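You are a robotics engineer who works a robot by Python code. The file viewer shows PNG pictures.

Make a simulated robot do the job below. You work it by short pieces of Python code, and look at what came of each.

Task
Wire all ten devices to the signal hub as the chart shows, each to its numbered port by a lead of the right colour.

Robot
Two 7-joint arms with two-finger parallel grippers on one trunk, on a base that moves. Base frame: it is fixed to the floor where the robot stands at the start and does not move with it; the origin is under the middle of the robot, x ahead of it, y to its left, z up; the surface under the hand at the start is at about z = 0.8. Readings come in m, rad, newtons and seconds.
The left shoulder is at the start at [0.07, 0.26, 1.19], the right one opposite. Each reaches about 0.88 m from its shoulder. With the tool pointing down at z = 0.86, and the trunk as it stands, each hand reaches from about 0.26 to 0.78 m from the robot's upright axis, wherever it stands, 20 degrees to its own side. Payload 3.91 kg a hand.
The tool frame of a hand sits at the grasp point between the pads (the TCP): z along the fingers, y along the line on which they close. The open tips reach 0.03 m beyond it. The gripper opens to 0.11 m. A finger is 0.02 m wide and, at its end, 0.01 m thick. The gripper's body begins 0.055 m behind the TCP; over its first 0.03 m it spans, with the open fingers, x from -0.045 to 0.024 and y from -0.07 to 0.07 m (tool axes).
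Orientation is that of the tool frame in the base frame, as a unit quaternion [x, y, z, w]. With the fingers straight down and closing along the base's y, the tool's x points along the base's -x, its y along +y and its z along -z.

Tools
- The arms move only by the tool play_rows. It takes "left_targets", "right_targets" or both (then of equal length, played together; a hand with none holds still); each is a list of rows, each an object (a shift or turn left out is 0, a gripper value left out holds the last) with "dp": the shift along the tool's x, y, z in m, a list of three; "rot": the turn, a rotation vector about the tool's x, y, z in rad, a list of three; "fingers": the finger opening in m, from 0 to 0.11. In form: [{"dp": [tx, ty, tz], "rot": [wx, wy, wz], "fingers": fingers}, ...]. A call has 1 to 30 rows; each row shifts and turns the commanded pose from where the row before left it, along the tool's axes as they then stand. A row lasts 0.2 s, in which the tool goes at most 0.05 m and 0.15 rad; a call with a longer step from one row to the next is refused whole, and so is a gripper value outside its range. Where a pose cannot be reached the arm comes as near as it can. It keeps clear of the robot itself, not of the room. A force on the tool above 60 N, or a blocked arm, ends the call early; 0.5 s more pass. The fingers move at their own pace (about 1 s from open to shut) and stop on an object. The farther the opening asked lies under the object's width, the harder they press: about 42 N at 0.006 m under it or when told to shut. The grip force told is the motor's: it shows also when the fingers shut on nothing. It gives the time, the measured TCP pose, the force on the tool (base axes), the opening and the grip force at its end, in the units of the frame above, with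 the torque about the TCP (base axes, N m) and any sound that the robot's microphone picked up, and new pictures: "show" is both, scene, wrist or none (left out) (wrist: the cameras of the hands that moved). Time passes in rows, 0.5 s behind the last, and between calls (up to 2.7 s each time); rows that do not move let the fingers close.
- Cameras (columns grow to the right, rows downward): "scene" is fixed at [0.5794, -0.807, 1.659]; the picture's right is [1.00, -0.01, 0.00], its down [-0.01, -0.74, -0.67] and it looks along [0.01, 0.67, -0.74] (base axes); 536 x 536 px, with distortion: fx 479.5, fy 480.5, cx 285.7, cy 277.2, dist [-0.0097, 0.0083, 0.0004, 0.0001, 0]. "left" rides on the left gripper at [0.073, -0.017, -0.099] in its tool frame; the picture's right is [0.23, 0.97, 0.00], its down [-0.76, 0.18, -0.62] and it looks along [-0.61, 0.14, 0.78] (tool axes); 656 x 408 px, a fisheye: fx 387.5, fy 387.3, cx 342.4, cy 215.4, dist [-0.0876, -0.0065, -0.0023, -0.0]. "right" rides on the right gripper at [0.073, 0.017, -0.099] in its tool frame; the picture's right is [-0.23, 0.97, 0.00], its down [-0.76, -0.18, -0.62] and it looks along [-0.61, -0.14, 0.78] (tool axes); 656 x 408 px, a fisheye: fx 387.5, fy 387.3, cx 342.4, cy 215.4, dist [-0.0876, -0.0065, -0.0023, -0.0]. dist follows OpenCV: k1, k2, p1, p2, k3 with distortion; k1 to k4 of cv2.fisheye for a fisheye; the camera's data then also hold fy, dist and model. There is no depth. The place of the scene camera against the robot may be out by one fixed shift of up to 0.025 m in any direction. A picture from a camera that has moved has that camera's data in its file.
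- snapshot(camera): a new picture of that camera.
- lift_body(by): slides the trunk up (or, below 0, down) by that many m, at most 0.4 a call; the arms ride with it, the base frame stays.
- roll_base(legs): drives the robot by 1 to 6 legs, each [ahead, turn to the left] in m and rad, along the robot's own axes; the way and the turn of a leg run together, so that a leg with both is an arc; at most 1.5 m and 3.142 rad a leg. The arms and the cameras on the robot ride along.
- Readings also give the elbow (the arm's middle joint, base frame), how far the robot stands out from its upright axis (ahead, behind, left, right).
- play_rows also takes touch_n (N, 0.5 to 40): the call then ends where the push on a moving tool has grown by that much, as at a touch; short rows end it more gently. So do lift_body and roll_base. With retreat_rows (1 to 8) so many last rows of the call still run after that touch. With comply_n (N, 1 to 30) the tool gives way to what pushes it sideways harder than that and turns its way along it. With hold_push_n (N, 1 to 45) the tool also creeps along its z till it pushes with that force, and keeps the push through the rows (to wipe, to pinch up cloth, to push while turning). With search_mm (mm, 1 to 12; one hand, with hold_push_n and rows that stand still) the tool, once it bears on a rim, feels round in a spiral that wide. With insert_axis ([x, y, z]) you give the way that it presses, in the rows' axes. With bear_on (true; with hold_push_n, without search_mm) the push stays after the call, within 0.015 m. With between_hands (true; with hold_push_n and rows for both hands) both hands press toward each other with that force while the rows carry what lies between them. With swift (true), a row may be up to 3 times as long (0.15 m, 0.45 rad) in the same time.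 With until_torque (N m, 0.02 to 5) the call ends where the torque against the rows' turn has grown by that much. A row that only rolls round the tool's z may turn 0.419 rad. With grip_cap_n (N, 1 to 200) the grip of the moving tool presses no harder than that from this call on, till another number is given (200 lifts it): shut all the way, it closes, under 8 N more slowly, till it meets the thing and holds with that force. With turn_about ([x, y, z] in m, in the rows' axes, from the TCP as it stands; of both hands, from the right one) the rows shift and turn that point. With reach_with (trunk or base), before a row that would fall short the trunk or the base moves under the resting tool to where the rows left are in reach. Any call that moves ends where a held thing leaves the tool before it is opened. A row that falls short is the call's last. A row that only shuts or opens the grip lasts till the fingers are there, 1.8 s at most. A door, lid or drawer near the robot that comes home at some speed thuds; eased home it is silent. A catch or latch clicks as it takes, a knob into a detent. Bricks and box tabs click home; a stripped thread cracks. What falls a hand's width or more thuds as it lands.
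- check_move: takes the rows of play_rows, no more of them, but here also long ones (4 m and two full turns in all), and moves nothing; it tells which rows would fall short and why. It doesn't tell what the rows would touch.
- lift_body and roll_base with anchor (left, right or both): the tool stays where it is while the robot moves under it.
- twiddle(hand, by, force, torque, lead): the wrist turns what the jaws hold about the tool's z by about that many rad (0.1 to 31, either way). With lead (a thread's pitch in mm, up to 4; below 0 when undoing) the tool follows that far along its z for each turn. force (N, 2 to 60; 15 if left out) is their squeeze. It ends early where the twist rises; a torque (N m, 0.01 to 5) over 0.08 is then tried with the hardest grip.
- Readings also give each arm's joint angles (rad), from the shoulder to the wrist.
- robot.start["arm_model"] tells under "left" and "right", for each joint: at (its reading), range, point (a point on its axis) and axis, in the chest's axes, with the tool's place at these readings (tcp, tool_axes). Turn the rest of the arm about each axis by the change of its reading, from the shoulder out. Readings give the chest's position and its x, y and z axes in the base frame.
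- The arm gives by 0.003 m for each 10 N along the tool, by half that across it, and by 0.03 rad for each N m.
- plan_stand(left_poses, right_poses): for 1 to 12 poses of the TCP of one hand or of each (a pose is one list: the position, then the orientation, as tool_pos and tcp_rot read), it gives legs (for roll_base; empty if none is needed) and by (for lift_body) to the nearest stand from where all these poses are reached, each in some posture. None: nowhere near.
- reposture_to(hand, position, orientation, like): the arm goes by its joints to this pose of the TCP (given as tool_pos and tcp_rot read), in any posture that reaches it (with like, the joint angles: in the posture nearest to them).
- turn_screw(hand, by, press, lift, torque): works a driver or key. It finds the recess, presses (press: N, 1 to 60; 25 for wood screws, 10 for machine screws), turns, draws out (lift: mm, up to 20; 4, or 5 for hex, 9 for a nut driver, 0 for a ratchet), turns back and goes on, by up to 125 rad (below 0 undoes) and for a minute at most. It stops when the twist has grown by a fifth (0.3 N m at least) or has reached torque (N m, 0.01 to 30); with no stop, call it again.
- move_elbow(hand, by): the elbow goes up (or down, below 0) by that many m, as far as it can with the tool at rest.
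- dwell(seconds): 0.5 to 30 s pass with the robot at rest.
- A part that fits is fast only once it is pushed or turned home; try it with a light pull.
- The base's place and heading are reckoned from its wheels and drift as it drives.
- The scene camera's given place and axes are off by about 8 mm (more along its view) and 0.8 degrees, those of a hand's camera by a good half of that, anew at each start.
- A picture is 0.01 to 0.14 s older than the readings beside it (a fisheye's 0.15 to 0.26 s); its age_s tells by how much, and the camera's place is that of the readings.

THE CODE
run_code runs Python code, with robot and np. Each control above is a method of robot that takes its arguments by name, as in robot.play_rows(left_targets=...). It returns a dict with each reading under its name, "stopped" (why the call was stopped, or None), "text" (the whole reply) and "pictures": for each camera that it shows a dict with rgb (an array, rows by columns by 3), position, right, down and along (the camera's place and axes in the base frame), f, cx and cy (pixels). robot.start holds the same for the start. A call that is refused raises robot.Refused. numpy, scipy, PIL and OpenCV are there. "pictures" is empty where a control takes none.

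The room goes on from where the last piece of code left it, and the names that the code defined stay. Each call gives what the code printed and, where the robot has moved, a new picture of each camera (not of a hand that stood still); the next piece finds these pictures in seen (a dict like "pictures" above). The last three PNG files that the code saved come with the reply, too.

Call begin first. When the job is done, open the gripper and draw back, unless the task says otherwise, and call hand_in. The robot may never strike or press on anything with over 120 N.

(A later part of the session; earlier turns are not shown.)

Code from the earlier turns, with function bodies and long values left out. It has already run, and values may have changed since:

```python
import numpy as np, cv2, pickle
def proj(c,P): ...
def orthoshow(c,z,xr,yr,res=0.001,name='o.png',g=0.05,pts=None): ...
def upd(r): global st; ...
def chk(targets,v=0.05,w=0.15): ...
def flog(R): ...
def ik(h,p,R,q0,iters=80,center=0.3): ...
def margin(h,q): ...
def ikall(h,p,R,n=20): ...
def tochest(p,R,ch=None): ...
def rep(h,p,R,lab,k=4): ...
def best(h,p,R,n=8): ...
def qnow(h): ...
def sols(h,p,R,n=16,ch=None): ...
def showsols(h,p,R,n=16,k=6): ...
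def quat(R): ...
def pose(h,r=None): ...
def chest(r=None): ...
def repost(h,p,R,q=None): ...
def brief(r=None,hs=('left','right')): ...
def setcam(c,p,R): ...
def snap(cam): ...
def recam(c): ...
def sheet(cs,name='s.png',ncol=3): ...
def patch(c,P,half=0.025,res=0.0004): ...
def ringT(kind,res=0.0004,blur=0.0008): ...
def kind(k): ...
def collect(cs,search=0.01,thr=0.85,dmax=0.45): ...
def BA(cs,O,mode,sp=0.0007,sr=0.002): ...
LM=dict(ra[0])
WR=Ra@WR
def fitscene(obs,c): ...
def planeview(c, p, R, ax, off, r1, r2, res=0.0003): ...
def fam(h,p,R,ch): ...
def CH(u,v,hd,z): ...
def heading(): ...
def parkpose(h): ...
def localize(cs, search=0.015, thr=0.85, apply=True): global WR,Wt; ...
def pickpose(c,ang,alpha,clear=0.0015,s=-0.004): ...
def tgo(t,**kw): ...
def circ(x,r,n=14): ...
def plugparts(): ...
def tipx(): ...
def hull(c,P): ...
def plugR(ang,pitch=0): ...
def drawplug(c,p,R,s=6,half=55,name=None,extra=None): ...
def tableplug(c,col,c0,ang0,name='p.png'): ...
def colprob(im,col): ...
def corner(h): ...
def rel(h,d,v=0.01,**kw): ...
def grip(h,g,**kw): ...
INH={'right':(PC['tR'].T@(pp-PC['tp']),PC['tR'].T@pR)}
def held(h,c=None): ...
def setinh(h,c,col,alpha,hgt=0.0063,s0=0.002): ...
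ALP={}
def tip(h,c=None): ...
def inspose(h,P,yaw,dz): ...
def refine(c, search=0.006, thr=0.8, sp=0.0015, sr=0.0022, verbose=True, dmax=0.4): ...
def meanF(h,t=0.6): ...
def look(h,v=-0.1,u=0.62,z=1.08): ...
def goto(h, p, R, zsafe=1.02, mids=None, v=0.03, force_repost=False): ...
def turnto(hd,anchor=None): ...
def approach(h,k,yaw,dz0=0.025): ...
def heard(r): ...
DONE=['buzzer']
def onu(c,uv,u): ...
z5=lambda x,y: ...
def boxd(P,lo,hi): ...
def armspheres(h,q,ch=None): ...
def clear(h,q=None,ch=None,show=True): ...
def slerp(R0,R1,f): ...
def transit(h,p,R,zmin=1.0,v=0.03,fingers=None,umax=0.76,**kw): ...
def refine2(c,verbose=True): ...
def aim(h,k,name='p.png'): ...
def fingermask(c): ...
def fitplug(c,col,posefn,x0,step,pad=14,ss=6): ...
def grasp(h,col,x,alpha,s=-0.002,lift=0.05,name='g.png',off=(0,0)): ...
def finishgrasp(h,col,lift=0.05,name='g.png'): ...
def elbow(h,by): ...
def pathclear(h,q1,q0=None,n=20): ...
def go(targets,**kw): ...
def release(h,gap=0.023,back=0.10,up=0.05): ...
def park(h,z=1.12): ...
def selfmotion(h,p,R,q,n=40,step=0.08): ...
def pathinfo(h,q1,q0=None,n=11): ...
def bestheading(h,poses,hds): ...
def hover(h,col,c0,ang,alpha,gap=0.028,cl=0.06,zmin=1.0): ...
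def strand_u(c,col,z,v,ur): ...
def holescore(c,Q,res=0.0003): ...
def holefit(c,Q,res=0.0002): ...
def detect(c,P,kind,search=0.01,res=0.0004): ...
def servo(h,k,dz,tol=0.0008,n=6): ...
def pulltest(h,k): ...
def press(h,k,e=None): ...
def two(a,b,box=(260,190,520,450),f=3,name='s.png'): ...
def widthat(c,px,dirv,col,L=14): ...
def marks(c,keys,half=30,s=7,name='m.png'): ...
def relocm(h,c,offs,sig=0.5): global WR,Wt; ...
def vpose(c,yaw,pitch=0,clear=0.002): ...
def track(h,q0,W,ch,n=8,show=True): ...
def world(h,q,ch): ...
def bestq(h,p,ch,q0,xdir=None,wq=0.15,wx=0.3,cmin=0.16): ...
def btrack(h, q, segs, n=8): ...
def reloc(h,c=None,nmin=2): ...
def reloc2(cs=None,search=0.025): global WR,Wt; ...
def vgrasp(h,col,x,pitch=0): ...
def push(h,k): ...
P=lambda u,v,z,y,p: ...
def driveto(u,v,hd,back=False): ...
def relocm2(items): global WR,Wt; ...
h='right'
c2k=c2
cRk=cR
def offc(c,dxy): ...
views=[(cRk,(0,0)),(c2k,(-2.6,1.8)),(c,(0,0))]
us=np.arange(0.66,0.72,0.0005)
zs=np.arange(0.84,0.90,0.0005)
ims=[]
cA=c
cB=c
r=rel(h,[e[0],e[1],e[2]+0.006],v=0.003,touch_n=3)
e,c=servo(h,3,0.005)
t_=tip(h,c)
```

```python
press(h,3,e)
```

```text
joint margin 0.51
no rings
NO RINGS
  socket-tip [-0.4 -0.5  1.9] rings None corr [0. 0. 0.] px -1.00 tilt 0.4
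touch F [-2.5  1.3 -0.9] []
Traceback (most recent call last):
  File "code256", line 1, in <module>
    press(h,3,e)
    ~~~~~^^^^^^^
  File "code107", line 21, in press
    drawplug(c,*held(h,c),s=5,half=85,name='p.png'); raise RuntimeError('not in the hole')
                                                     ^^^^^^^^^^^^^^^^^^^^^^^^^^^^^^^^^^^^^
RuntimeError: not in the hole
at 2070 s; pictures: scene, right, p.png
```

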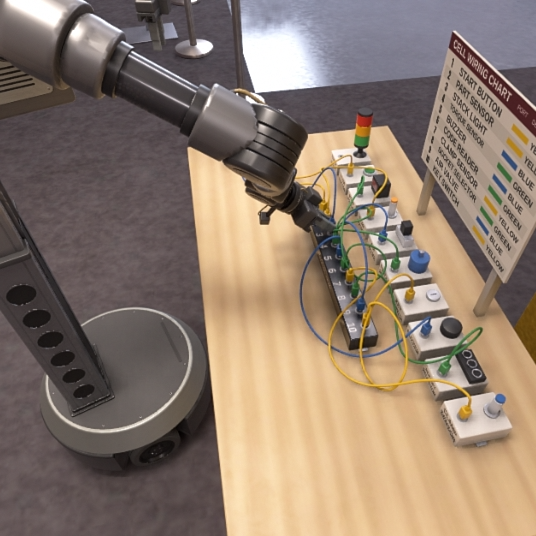

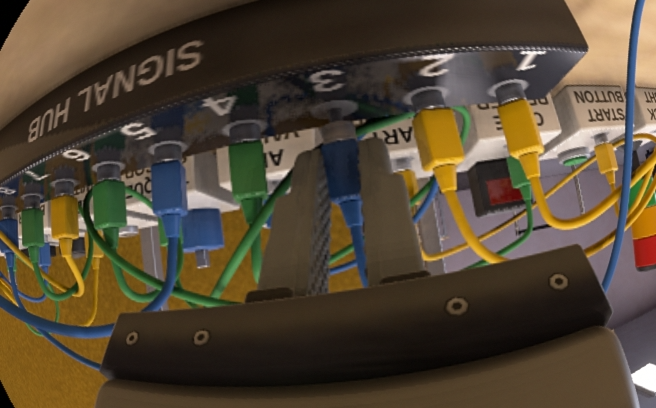

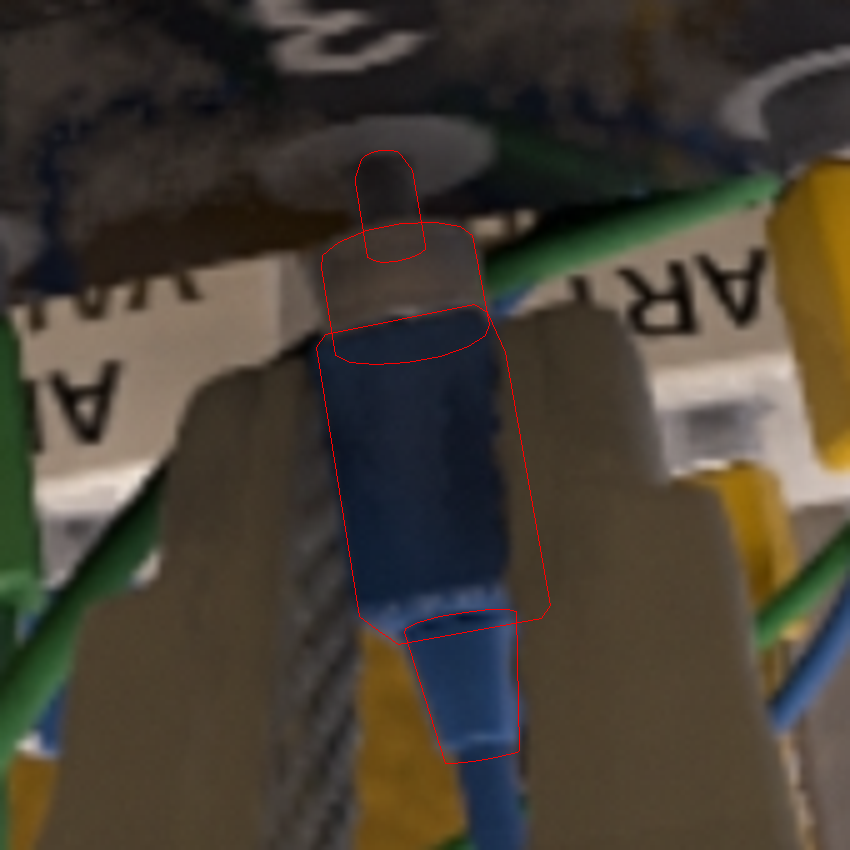

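```python
r=upd(robot.play_rows(**{h+'_targets':[{}]*16},hold_push_n=16,insert_axis=[float(v) for v in INH[h][1][:,0]])); hd=heard(r)
e,c=aim(h,3); print('push F',np.round(WR@r[h+'_force'],1),hd,r['stopped'])
if any('snap' in s for s in hd): pulltest(h,3)
```

```text
no rings
NO RINGS
  socket-tip [ 0.3 -2.  10.4] rings None corr [0. 0. 0.] px -1.00 tilt 0.8
push F [-5.4 -1.2 16. ] ['heard: snap'] None
pull F [ 1.  -0.3 -5. ] rise 0.4 mm []
no rings
NO RINGS
  socket-tip [-0.3 -1.7 10.3] rings None corr [0. 0. 0.] px -1.00 tilt 0.3
at 2083 s; pictures: scene, right, p.png
```

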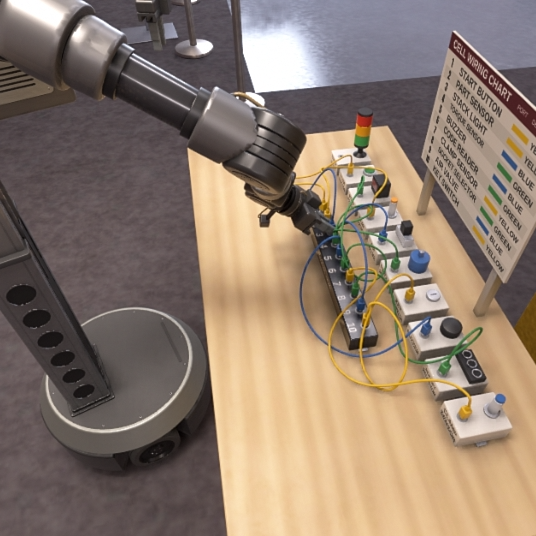

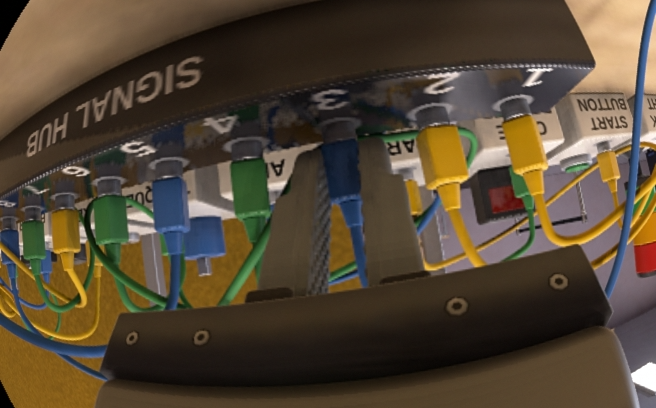

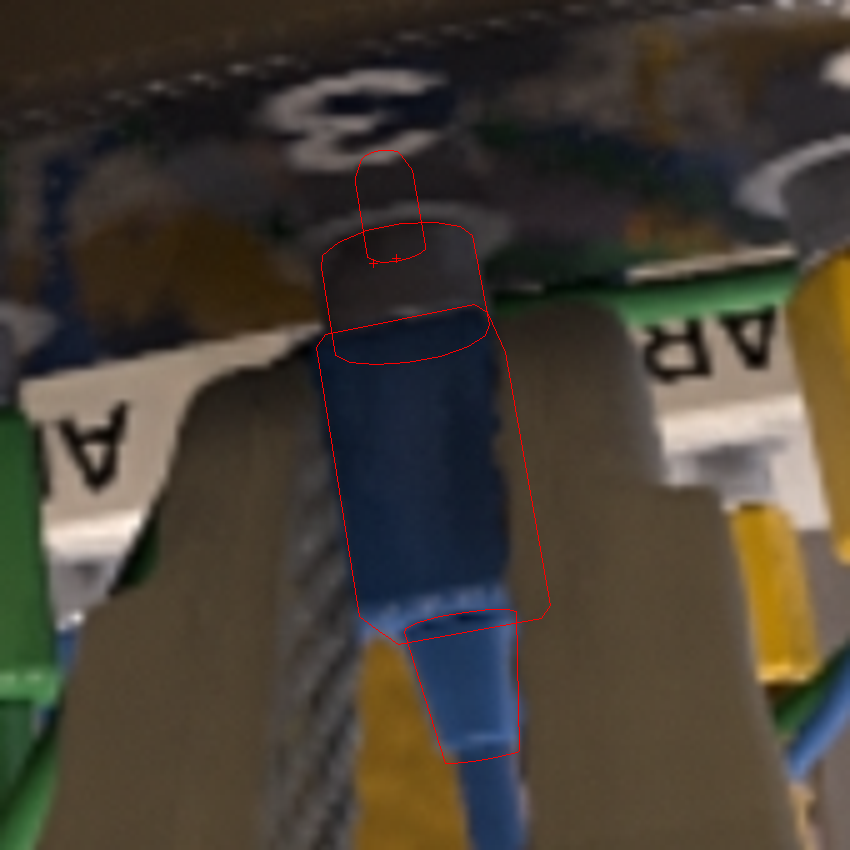

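```python
DONE.append(3)
release(h,gap=0.021)
```

```text
right p [ 0.6581 -0.0565  0.8777] F [0.1 0.6 0.9] T [-0.01, -0.01, 0.01] gap 0.0208 0.1 q [ 1.03  0.65 -2.05  1.52 -0.02 -1.    2.15]
right p [ 0.6048 -0.0618  1.0009] F [ 0.4 -1.2  0.3] T [0.02, -0.04, -0.02] gap 0.0209 0.1 q [ 0.96  0.78 -1.32  1.93 -1.32 -0.97  2.77]
  clearance arm [('hub', 0.231), ('table', 0.257), ('devs', 0.296)]
  clearance grip [('hub', 0.21), ('table', 0.229), ('devs', 0.274)]
at 2091 s; pictures: scene, right, s.png
```

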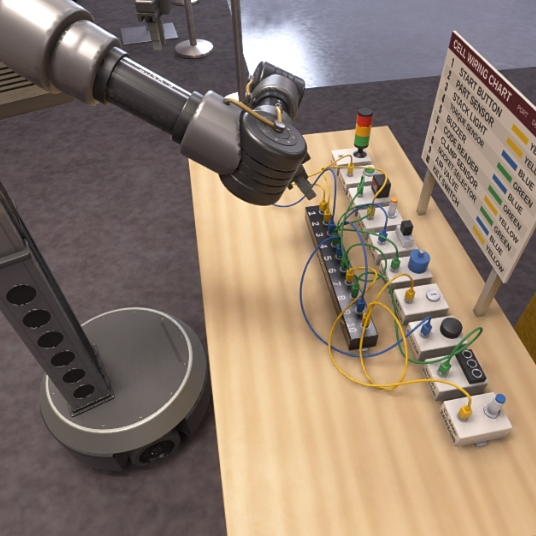

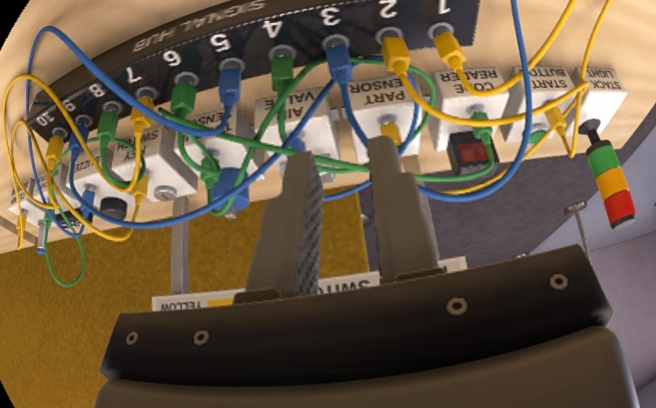

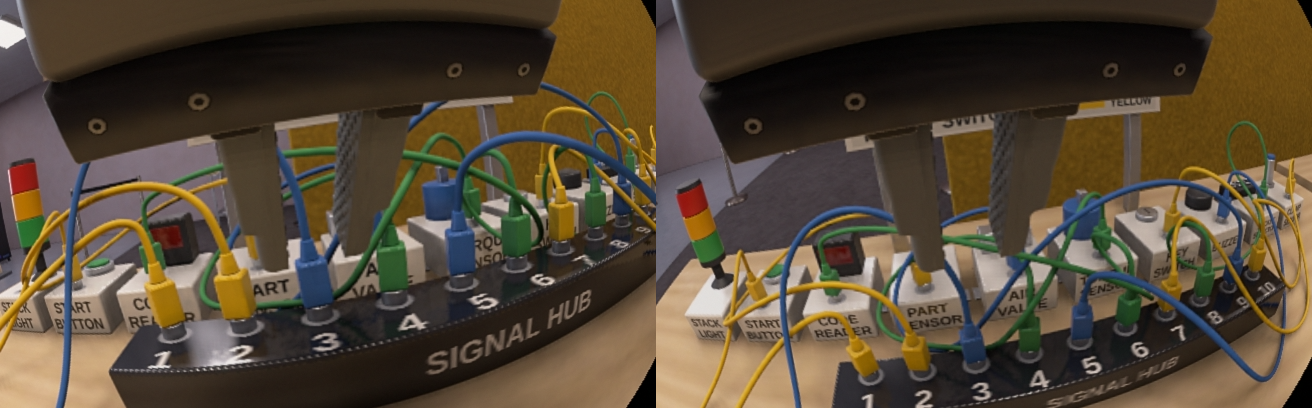

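```python
park('right'); turnto(-22); h='left'
S=snap('scene'); orthoshow(S,0.807,(0.3,1.05),(-0.8,0.5),0.0008,'o.png')
c=snap(h); marks(c,['stack'],half=60,s=5,name='m.png'); print(proj(c,[LM['stack']]),chest()[0])
```

```text
park path clearance [0.2311 0.2096] zmin 1.00
right p [ 0.519  -0.0898  1.1197] F [ 0.1 -0.  -0.6] T [-0.01, 0.01, 0.04] gap 0.0209 0.1 q [ 1.84  0.77 -2.11  2.2  -1.18 -0.04  2.33]
heading -20.9 chest [0.0254 0.0632 1.4126] None
[[520.8493 169.1002]] [0.0254 0.0632 1.4126]
at 2095 s; pictures: scene, right, left, o.png, m.png
```

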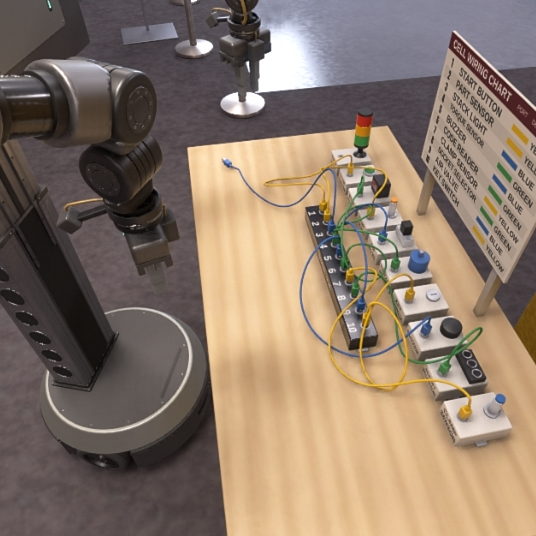

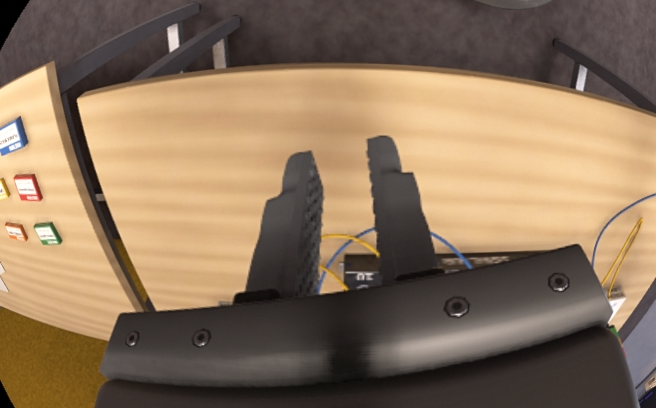

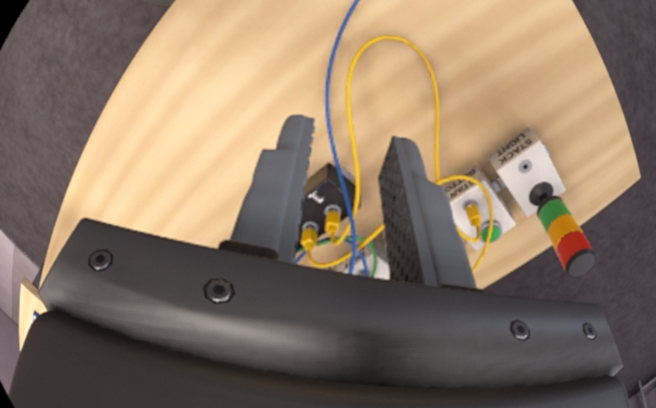

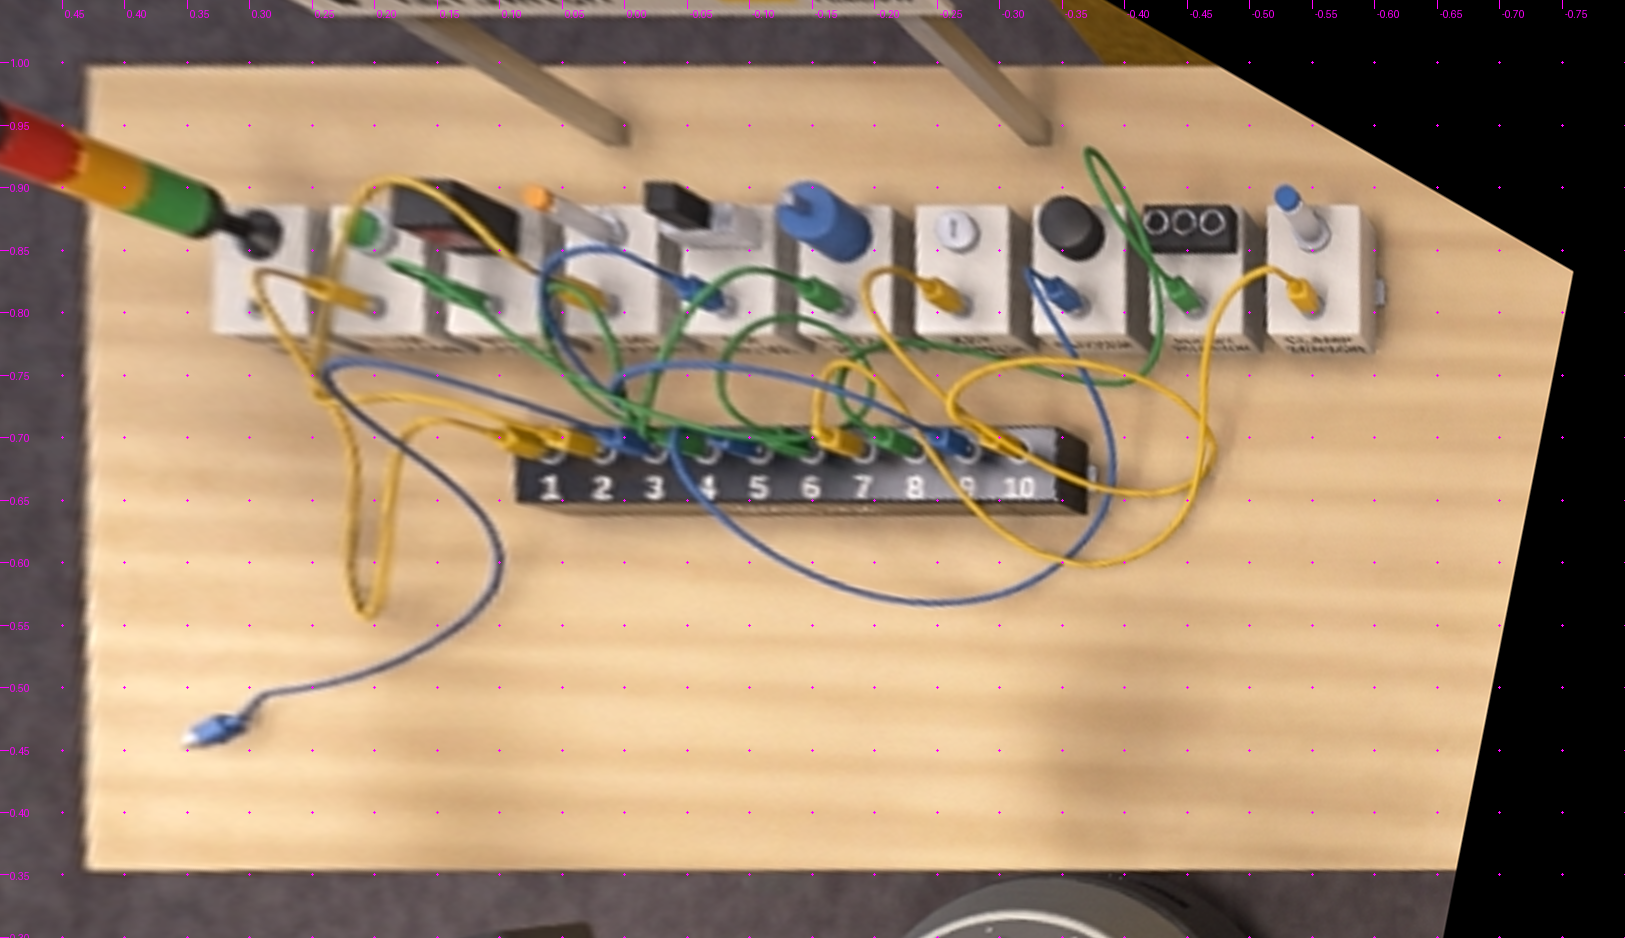

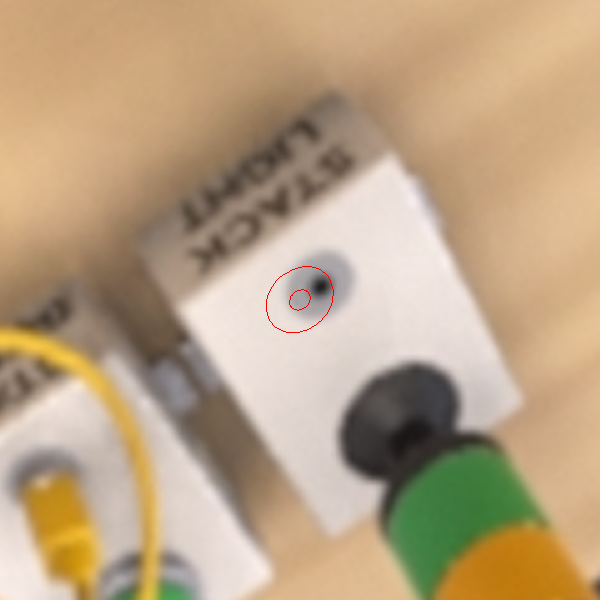

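```python
relocm(h,c,{'stack':(4.0,-3.1)})
bestheading(h,[pickpose((0.466,0.327),110,45),pickpose((0.466,0.327),110,45,clear=0.05)],(-35,-40,-45,-50,-55))
turnto(-48)
x=hover(h,'b',(0.466,0.327),110,45,cl=0.05); print(x)
```

```text
hand shift [ 0.2 -4.8  0. ] yaw -0.39 px 0.02 arm [-0.  -0.1 -0.  -0.2  0.1 -0.1]
-35 [('0.22', 'j2=0.60'), ('0.18', 'j2=0.66')]
-40 [('0.25', 'j2=0.71'), ('0.20', 'j2=0.77')]
-45 [('0.29', 'j2=0.81'), ('0.24', 'j2=0.88')]
-50 [('0.35', 'j2=0.90'), ('0.28', 'j2=0.98')]
-55 [('0.41', 'j2=0.97'), ('0.34', 'j2=1.07')]
heading -48.2 chest [0.0235 0.0603 1.4142] None
margin 0.33 [ 0.8564  0.864  -2.2002  1.536  -1.1352 -0.164   1.9831]
  clearance arm [('table', 0.068), ('hub', 0.144), ('devs', 0.211)]
  clearance grip [('table', 0.039), ('hub', 0.205), ('devs', 0.214)]
left at [0.4758 0.3086 0.8781] err 3.9 mm 0.2 deg F [-0.6, 0.6, -0.1] q [ 0.96  0.94 -2.22  1.7  -1.2  -0.19  2.05]
  clearance arm [('table', 0.116), ('hub', 0.182), ('lamp', 0.234)]
  clearance grip [('table', 0.087), ('hub', 0.214), ('devs', 0.225)]
plug [  0.4657   0.3254 118.6829] cover 0.90
[  0.4657   0.3254 118.6829]
at 2106 s; pictures: scene, right, left, p.png
```

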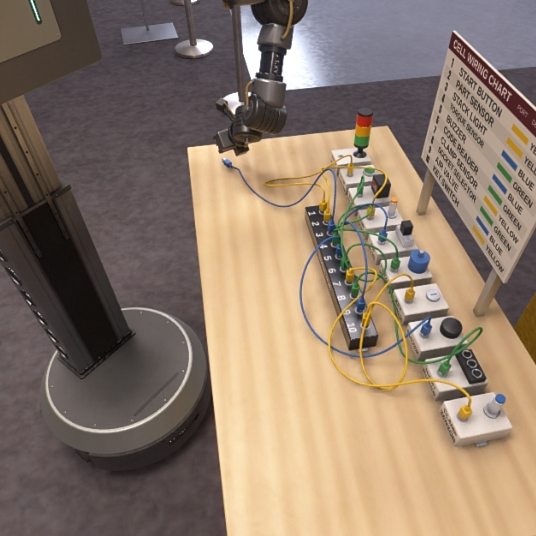

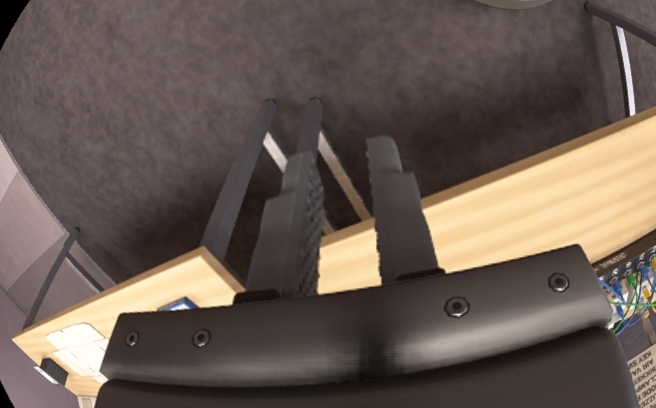

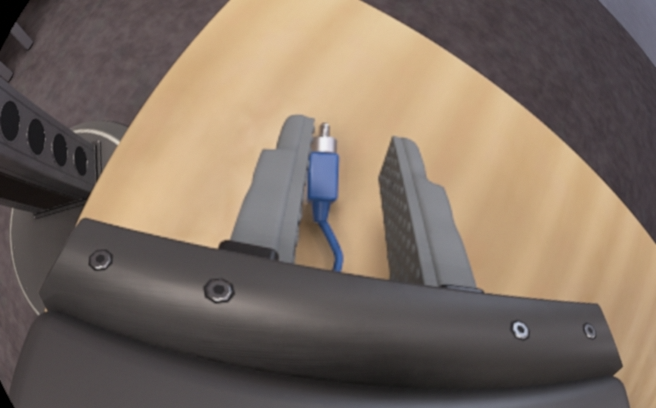

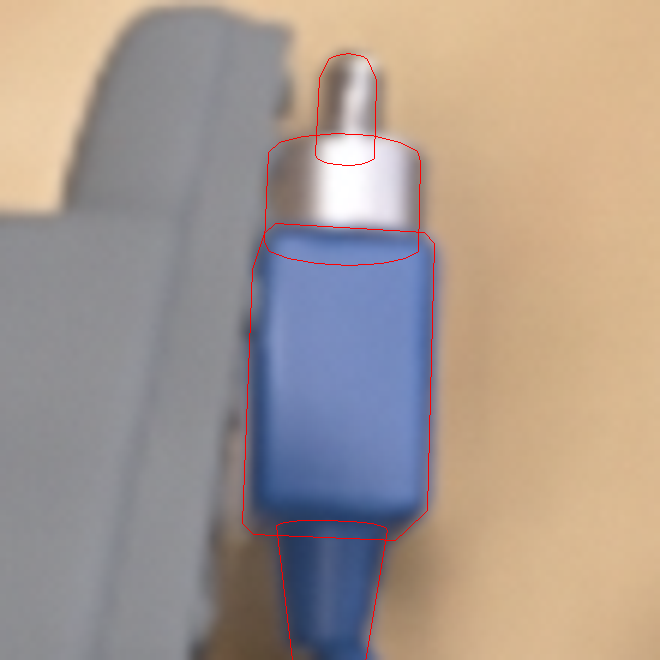

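```python
grasp(h,'b',x,45,lift=0.04); print(INH[h],ALP)
b=(*chest()[0][:2],heading(),chest()[0][2]); b2=(b[0],b[1],-20,b[3])
w=[P(0.53,0.31,0.95,-58,-18),P(0.63,0.30,1.01,-45,8),P(0.70,0.28,1.0,-25,30),inspose(h,LM['stack']+[-0.02,0.01,0],-10,0.08),inspose(h,LM['stack'],-10,0.0)]
print(chk({h:w[:1]}))
btrack(h,qnow(h),[(b,pose(h)),(b,w[0])]+[(b2,k) for k in w])
```

```text
plug [  0.4644   0.3232 118.446 ] cover 0.88
plug [  0.466    0.3248 118.0466] cover 0.86
touch True corner height -0.3 mm F [-1.0, 0.8, 0.7]
left p [0.4736 0.3105 0.8282] F [ 0.8  0.  -0.5] T [-0.01, -0.03, 0.01] gap 0.0136 41.9 q [ 0.82  0.89 -2.14  1.47 -1.11 -0.07  1.99]
in hand: s=2.4 mm cover 0.82
left p [0.4728 0.3116 0.8678] F [-0.3 -0.5  0. ] T [-0.04, -0.02, 0.01] gap 0.0136 42.1 q [ 0.89  0.98 -2.12  1.62 -1.18 -0.11  2.04]
(array([-0.0038,  0.    ,  0.0273]), array([[ 0.7093,  0.    ,  0.7049],
       [ 0.    , -1.    ,  0.    ],
       [ 0.7049,  0.    , -0.7093]])) {'right': 44.75889125497774, 'left': 44.82359850583916}
every row is in reach
[  0.026    0.0612 -48.2378   1.4205] [0.53 0.31 0.95] m 0.33 e 0.000 [ 1.11  1.48 -2.07  2.   -0.99 -0.31  1.85] cl [0.12 0.09] elbow [0.58 0.4  1.38]
[  0.026    0.0612 -20.       1.4205] [0.53 0.31 0.95] m 0.31 e 0.000 [ 1.43  0.75 -2.21  1.72 -1.15 -0.12  1.88] cl [0.21 0.19] elbow [0.53 0.41 1.36]
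[  0.026    0.0612 -20.       1.4205] [0.63 0.3  1.01] m 0.34 e 0.000 [ 1.51  1.02 -2.06  1.72 -0.91 -0.14  1.8 ] cl [0.22 0.18] elbow [0.49 0.49 1.39]
[  0.026    0.0612 -20.       1.4205] [0.7  0.28 1.  ] m 0.52 e 0.000 [ 1.35  1.05 -1.98  1.68 -0.5  -0.39  1.94] cl [0.18 0.15] elbow [0.48 0.51 1.36]
[  0.026    0.0612 -20.       1.4205] [0.75 0.26 0.97] m 0.59 e 0.000 [ 1.17  0.93 -1.96  1.54 -0.13 -0.67  1.99] cl [0.13 0.11] elbow [0.49 0.47 1.31]
[  0.026    0.0612 -20.       1.4205] [0.77 0.25 0.89] m 0.58 e 0.000 [ 1.03  0.75 -1.98  1.19  0.   -0.53  1.99] cl [0.1  0.07] elbow [0.49 0.42 1.26]
at 2115 s; pictures: scene, left, g.png
```

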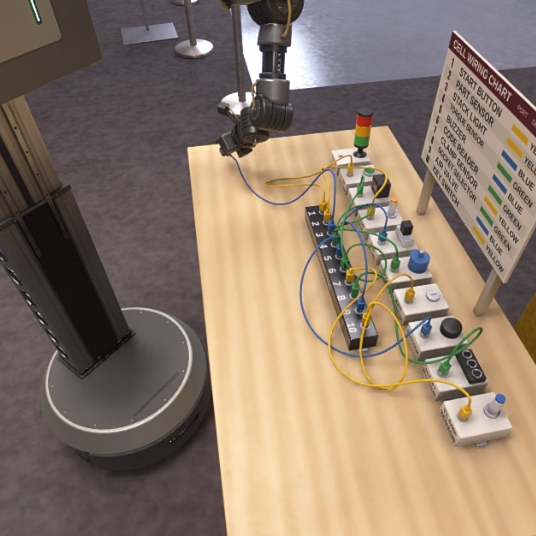

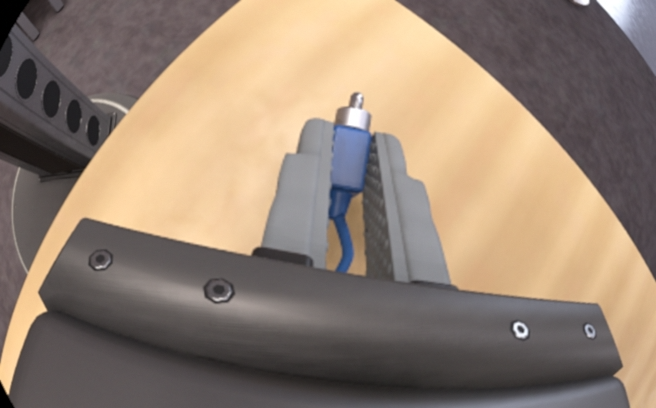

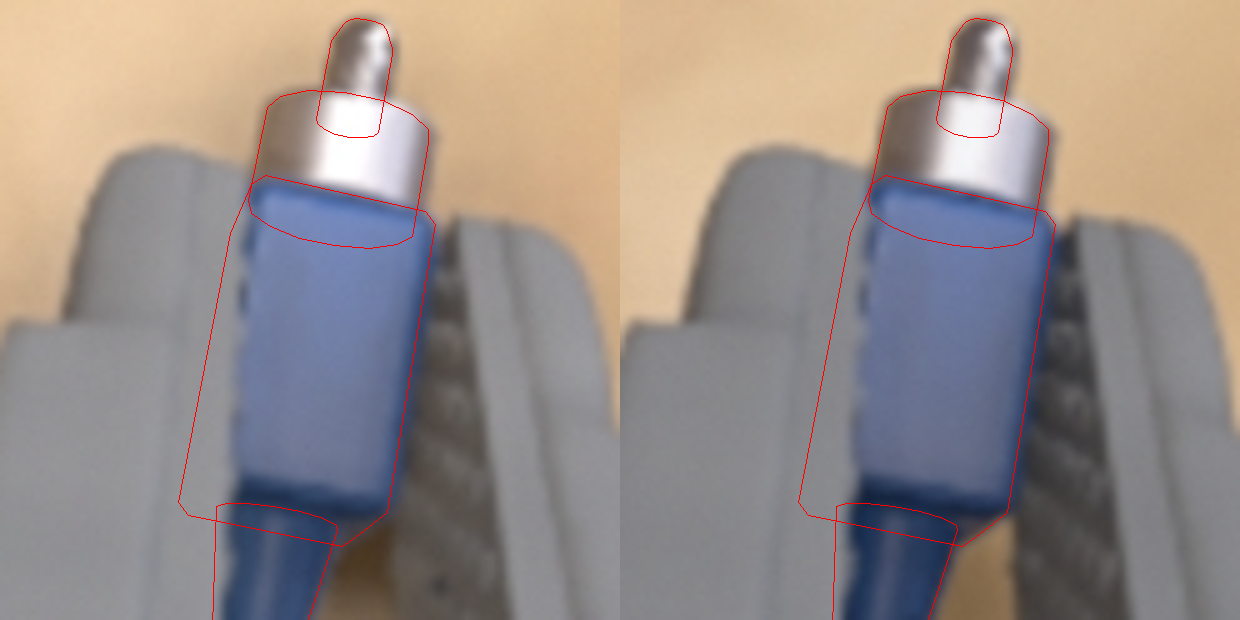

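```python
r=tgo({h:w[:1]},v=0.02,w=0.08,touch_n=4); print(r['stopped'])
turnto(-21,anchor=h); brief(hs=(h,))
t={h:w[1:4]}; s=chk(t); print(s)
if 'every row' in s:
    r=tgo(t,v=0.015,w=0.07,touch_n=3); print(r['stopped']); upd(robot.dwell(seconds=0.5))
    c=snap(h); marks(c,['stack'],half=60,s=5,name='m.png'); print(proj(c,[LM['stack']])); clear(h)
```

```text
left at [0.5283 0.3086 0.95  ] err 2.2 mm 0.2 deg F [-0.7, -0.5, 0.0] q [ 1.05  1.48 -2.    2.   -1.   -0.32  1.85]
None
heading -22.2 chest [0.0259 0.0609 1.4213] None
left p [0.5342 0.2975 0.9492] F [ 0.1  0.4 -0.7] T [0.02, 0.01, -0.02] gap 0.0136 41.3 q [ 1.26  0.84 -1.92  1.7  -1.33 -0.2   1.83]
every row is in reach
left at [0.7455 0.261  0.9666] err 2.1 mm 0.3 deg F [-0.2, 1.0, 0.9] q [ 1.03  1.01 -1.76  1.57 -0.14 -0.7   1.9 ]
None
[[360.9502 -14.3971]]
  clearance arm [('lamp', 0.133), ('devs', 0.188), ('table', 0.206)]
  clearance grip [('lamp', 0.11), ('table', 0.159), ('devs', 0.165)]
at 2135 s; pictures: scene, right, left, m.png
```

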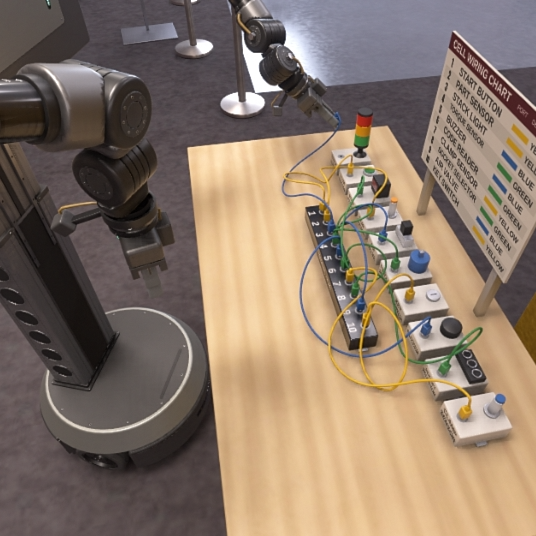

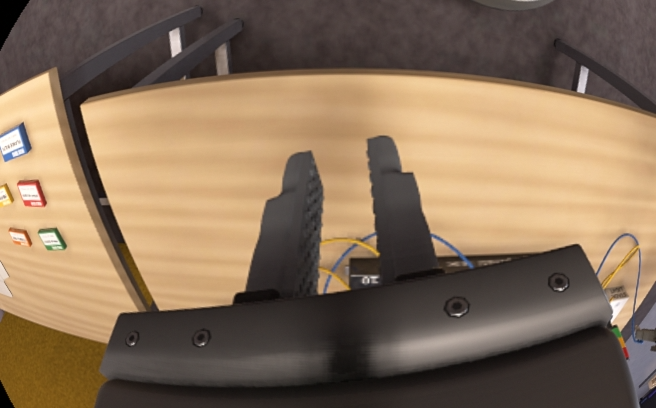

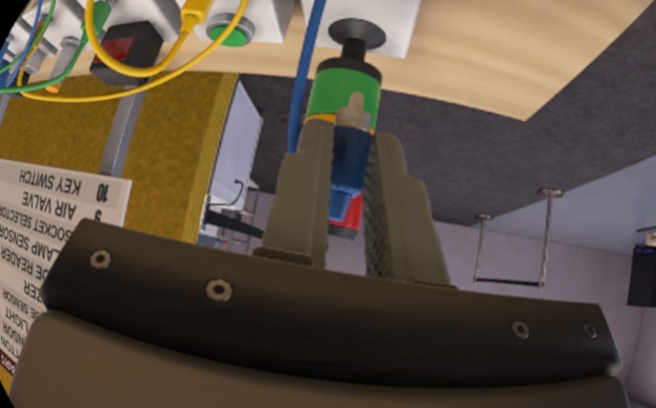

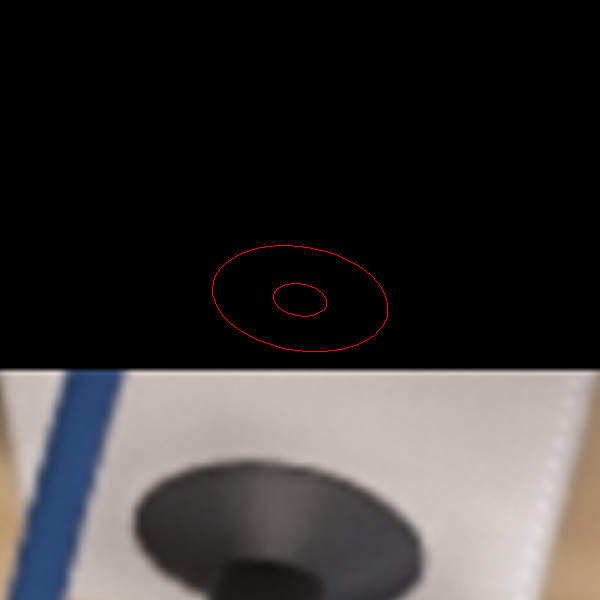

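```python
r=tgo({h:[inspose(h,LM['stack']+[-0.008,0.003,0],-10,0.04)]},v=0.008,w=0.06,touch_n=3); print(r['stopped']); upd(robot.dwell(seconds=0.5))
c=snap(h); marks(c,['stack'],half=60,s=5,name='m.png'); print(proj(c,[LM['stack']]))
```

```text
left at [0.7622 0.2552 0.9267] err 3.1 mm 0.3 deg F [0.2, 0.8, 0.3] q [ 0.97  0.92 -1.76  1.4  -0.08 -0.61  1.87]
None
[[364.7381  22.9706]]
at 2138 s; pictures: scene, left, m.png
```

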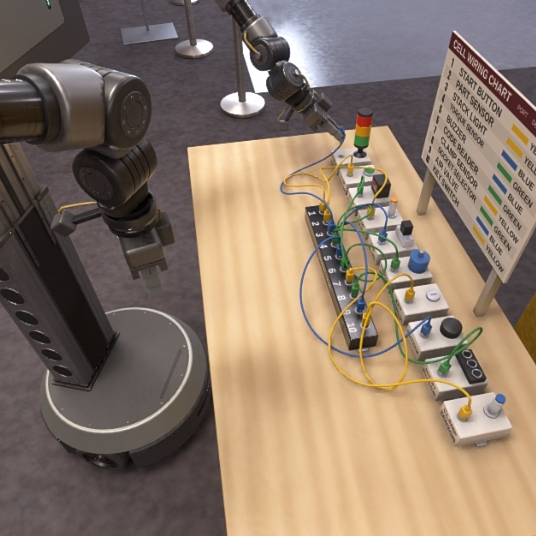

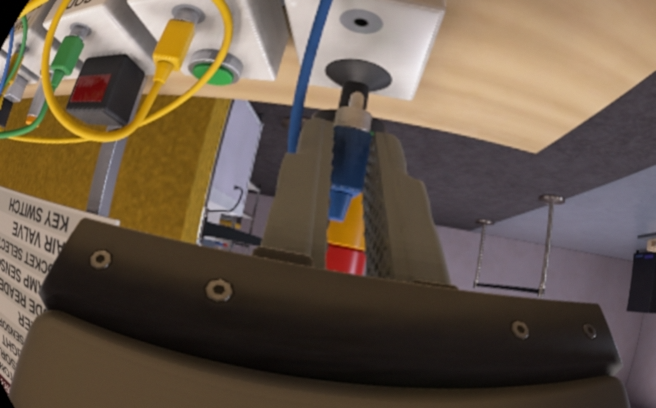

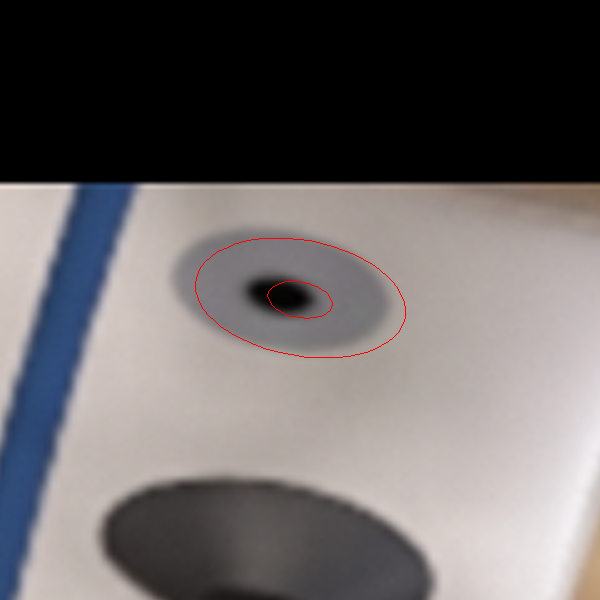

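```python
relocm(h,c,{'stack':(-3.9,-1.9)})
e,c=approach(h,'stack',-10); brief(hs=(h,))
```

```text
hand shift [0.9 1.8 0. ] yaw 0.09 px 0.01 arm [ 0.1  0.   0.1  0.  -0.1  0. ]
  socket-tip [ -0.7  -1.  -25.8] rings ['stack'] corr [2.  0.6 1.5] px 0.02 tilt 0.3
  socket-tip [ 1.2 -1.2 -8.2] rings ['stack'] corr [0.7 0.3 0.7] px 0.01 tilt 0.3
  socket-tip [ 1.2  0.1 -6.6] rings ['stack'] corr [ 0.5 -0.5  0.5] px 0.01 tilt 0.3
  socket-tip [ 0.7  0.3 -6.4] rings ['stack'] corr [0.1 0.5 0. ] px 0.00 tilt 0.3
left p [0.7666 0.2509 0.8923] F [-0.   0.8 -0.7] T [-0.04, 0.01, -0.03] gap 0.0136 42.3 q [ 0.93  0.84 -1.78  1.25 -0.02 -0.56  1.87]
at 2142 s; pictures: scene, left, p.png
```

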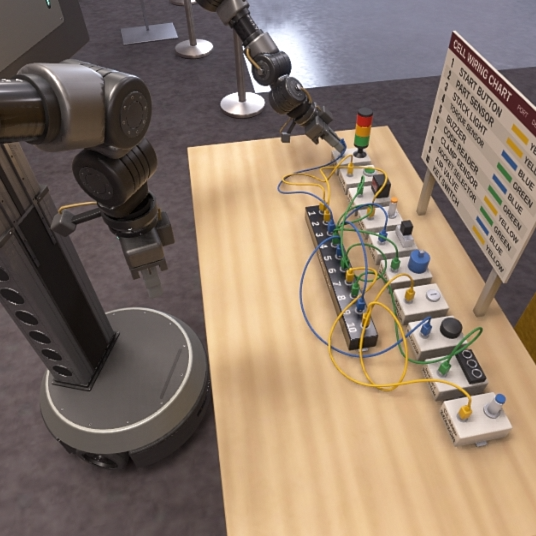

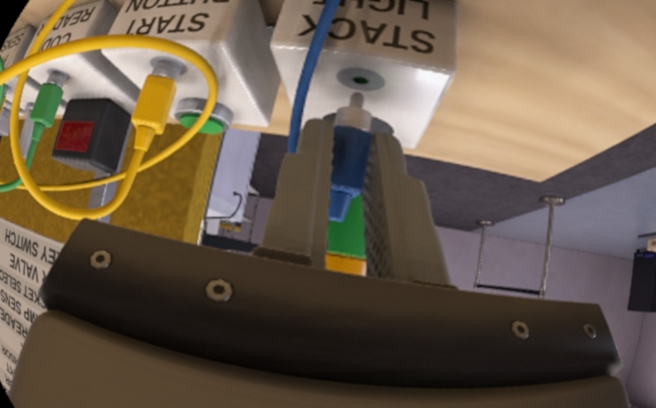

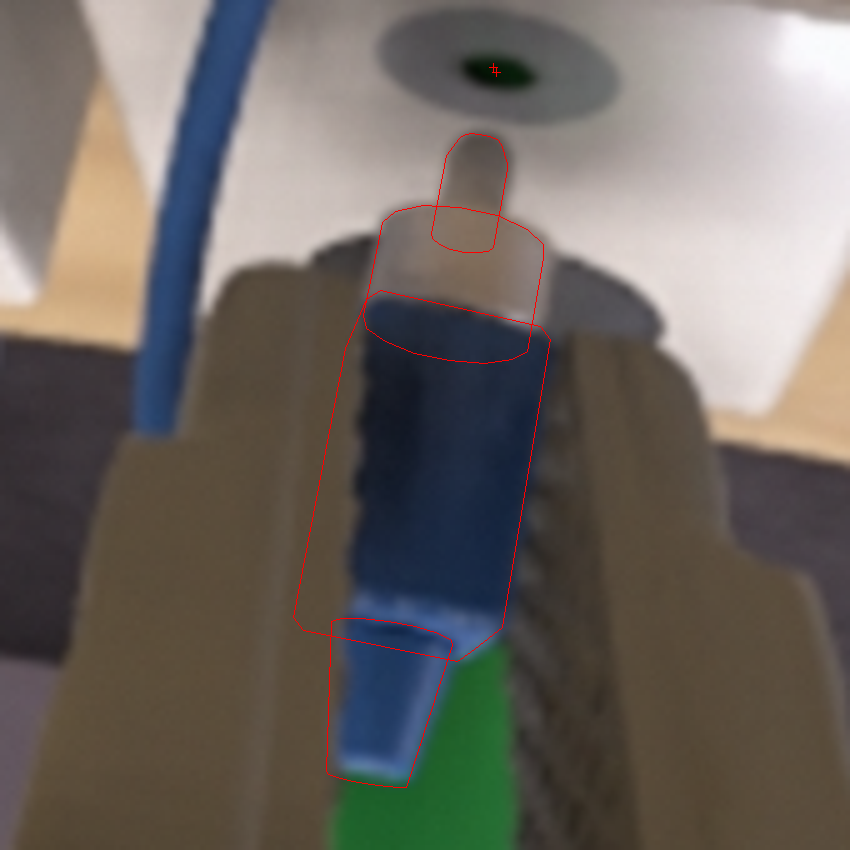

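```python
press(h,'stack',e)
```

```text
joint margin 0.78
no rings
  socket-tip [ 0.4 -0.3  2.6] rings ['stack'] corr [-0.3  0.7 -0.4] px 0.01 tilt 0.6
touch F [ 0.8  1.  -0.3] []
no rings
NO RINGS
  socket-tip [-0.1  0.7 10.4] rings None corr [0. 0. 0.] px -1.00 tilt 0.8
push F [-1.2  2.4 13.3] ['heard: snap'] None
pull F [ 2.7 -0.4 -3.6] rise 0.2 mm []
no rings
NO RINGS
  socket-tip [-0.1  0.7 10.5] rings None corr [0. 0. 0.] px -1.00 tilt 0.2
at 2154 s; pictures: scene, left, p.png
```

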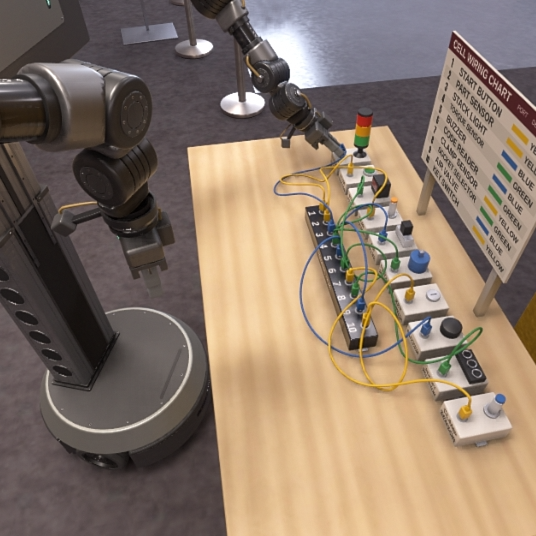

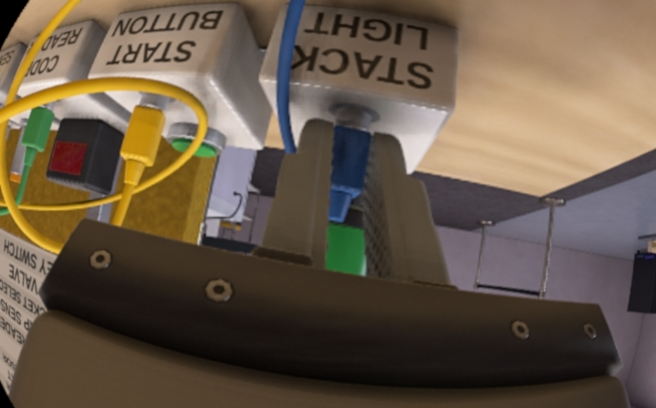

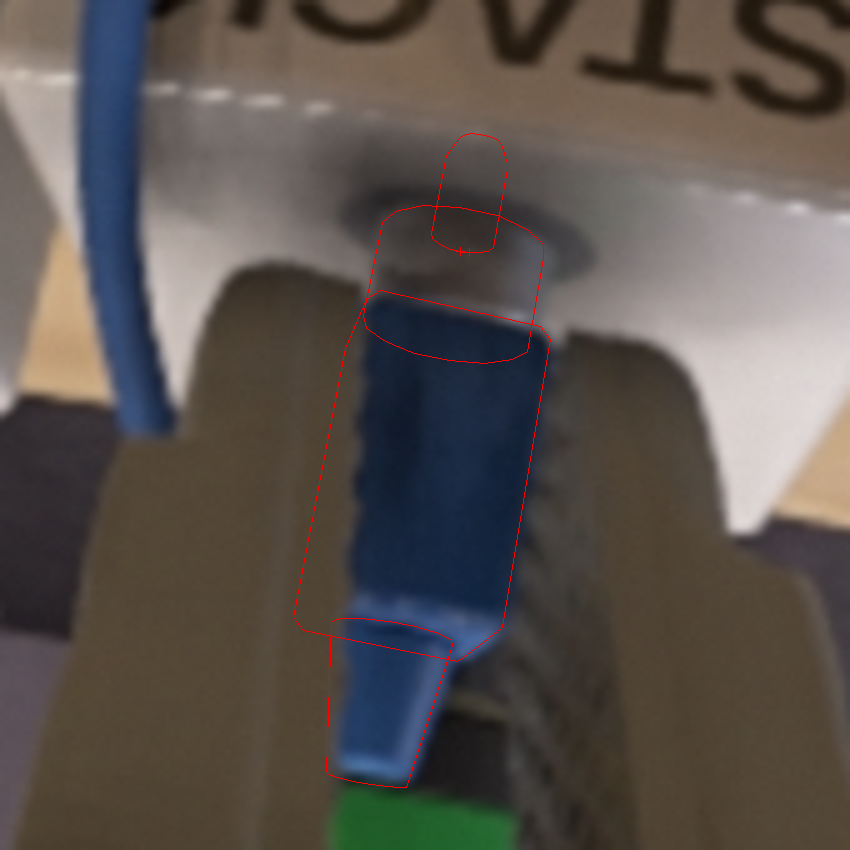

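```python
DONE.append('stack')
release(h,gap=0.023)
```

```text
left p [0.7667 0.2525 0.8772] F [-0.6  1.3  0.9] T [0.0, -0.06, 0.01] gap 0.0226 0.0 q [ 0.89  0.81 -1.77  1.2   0.02 -0.53  1.85]
left p [0.7147 0.2603 1.    ] F [ 0.6 -0.4 -0.3] T [0.03, -0.01, 0.01] gap 0.0227 0.0 q [ 1.14  1.03 -1.61  1.66 -0.74 -0.6   2.18]
  clearance arm [('lamp', 0.166), ('devs', 0.237), ('table', 0.255)]
  clearance grip [('lamp', 0.14), ('devs', 0.216), ('table', 0.227)]
at 2161 s; pictures: scene, left, s.png
```

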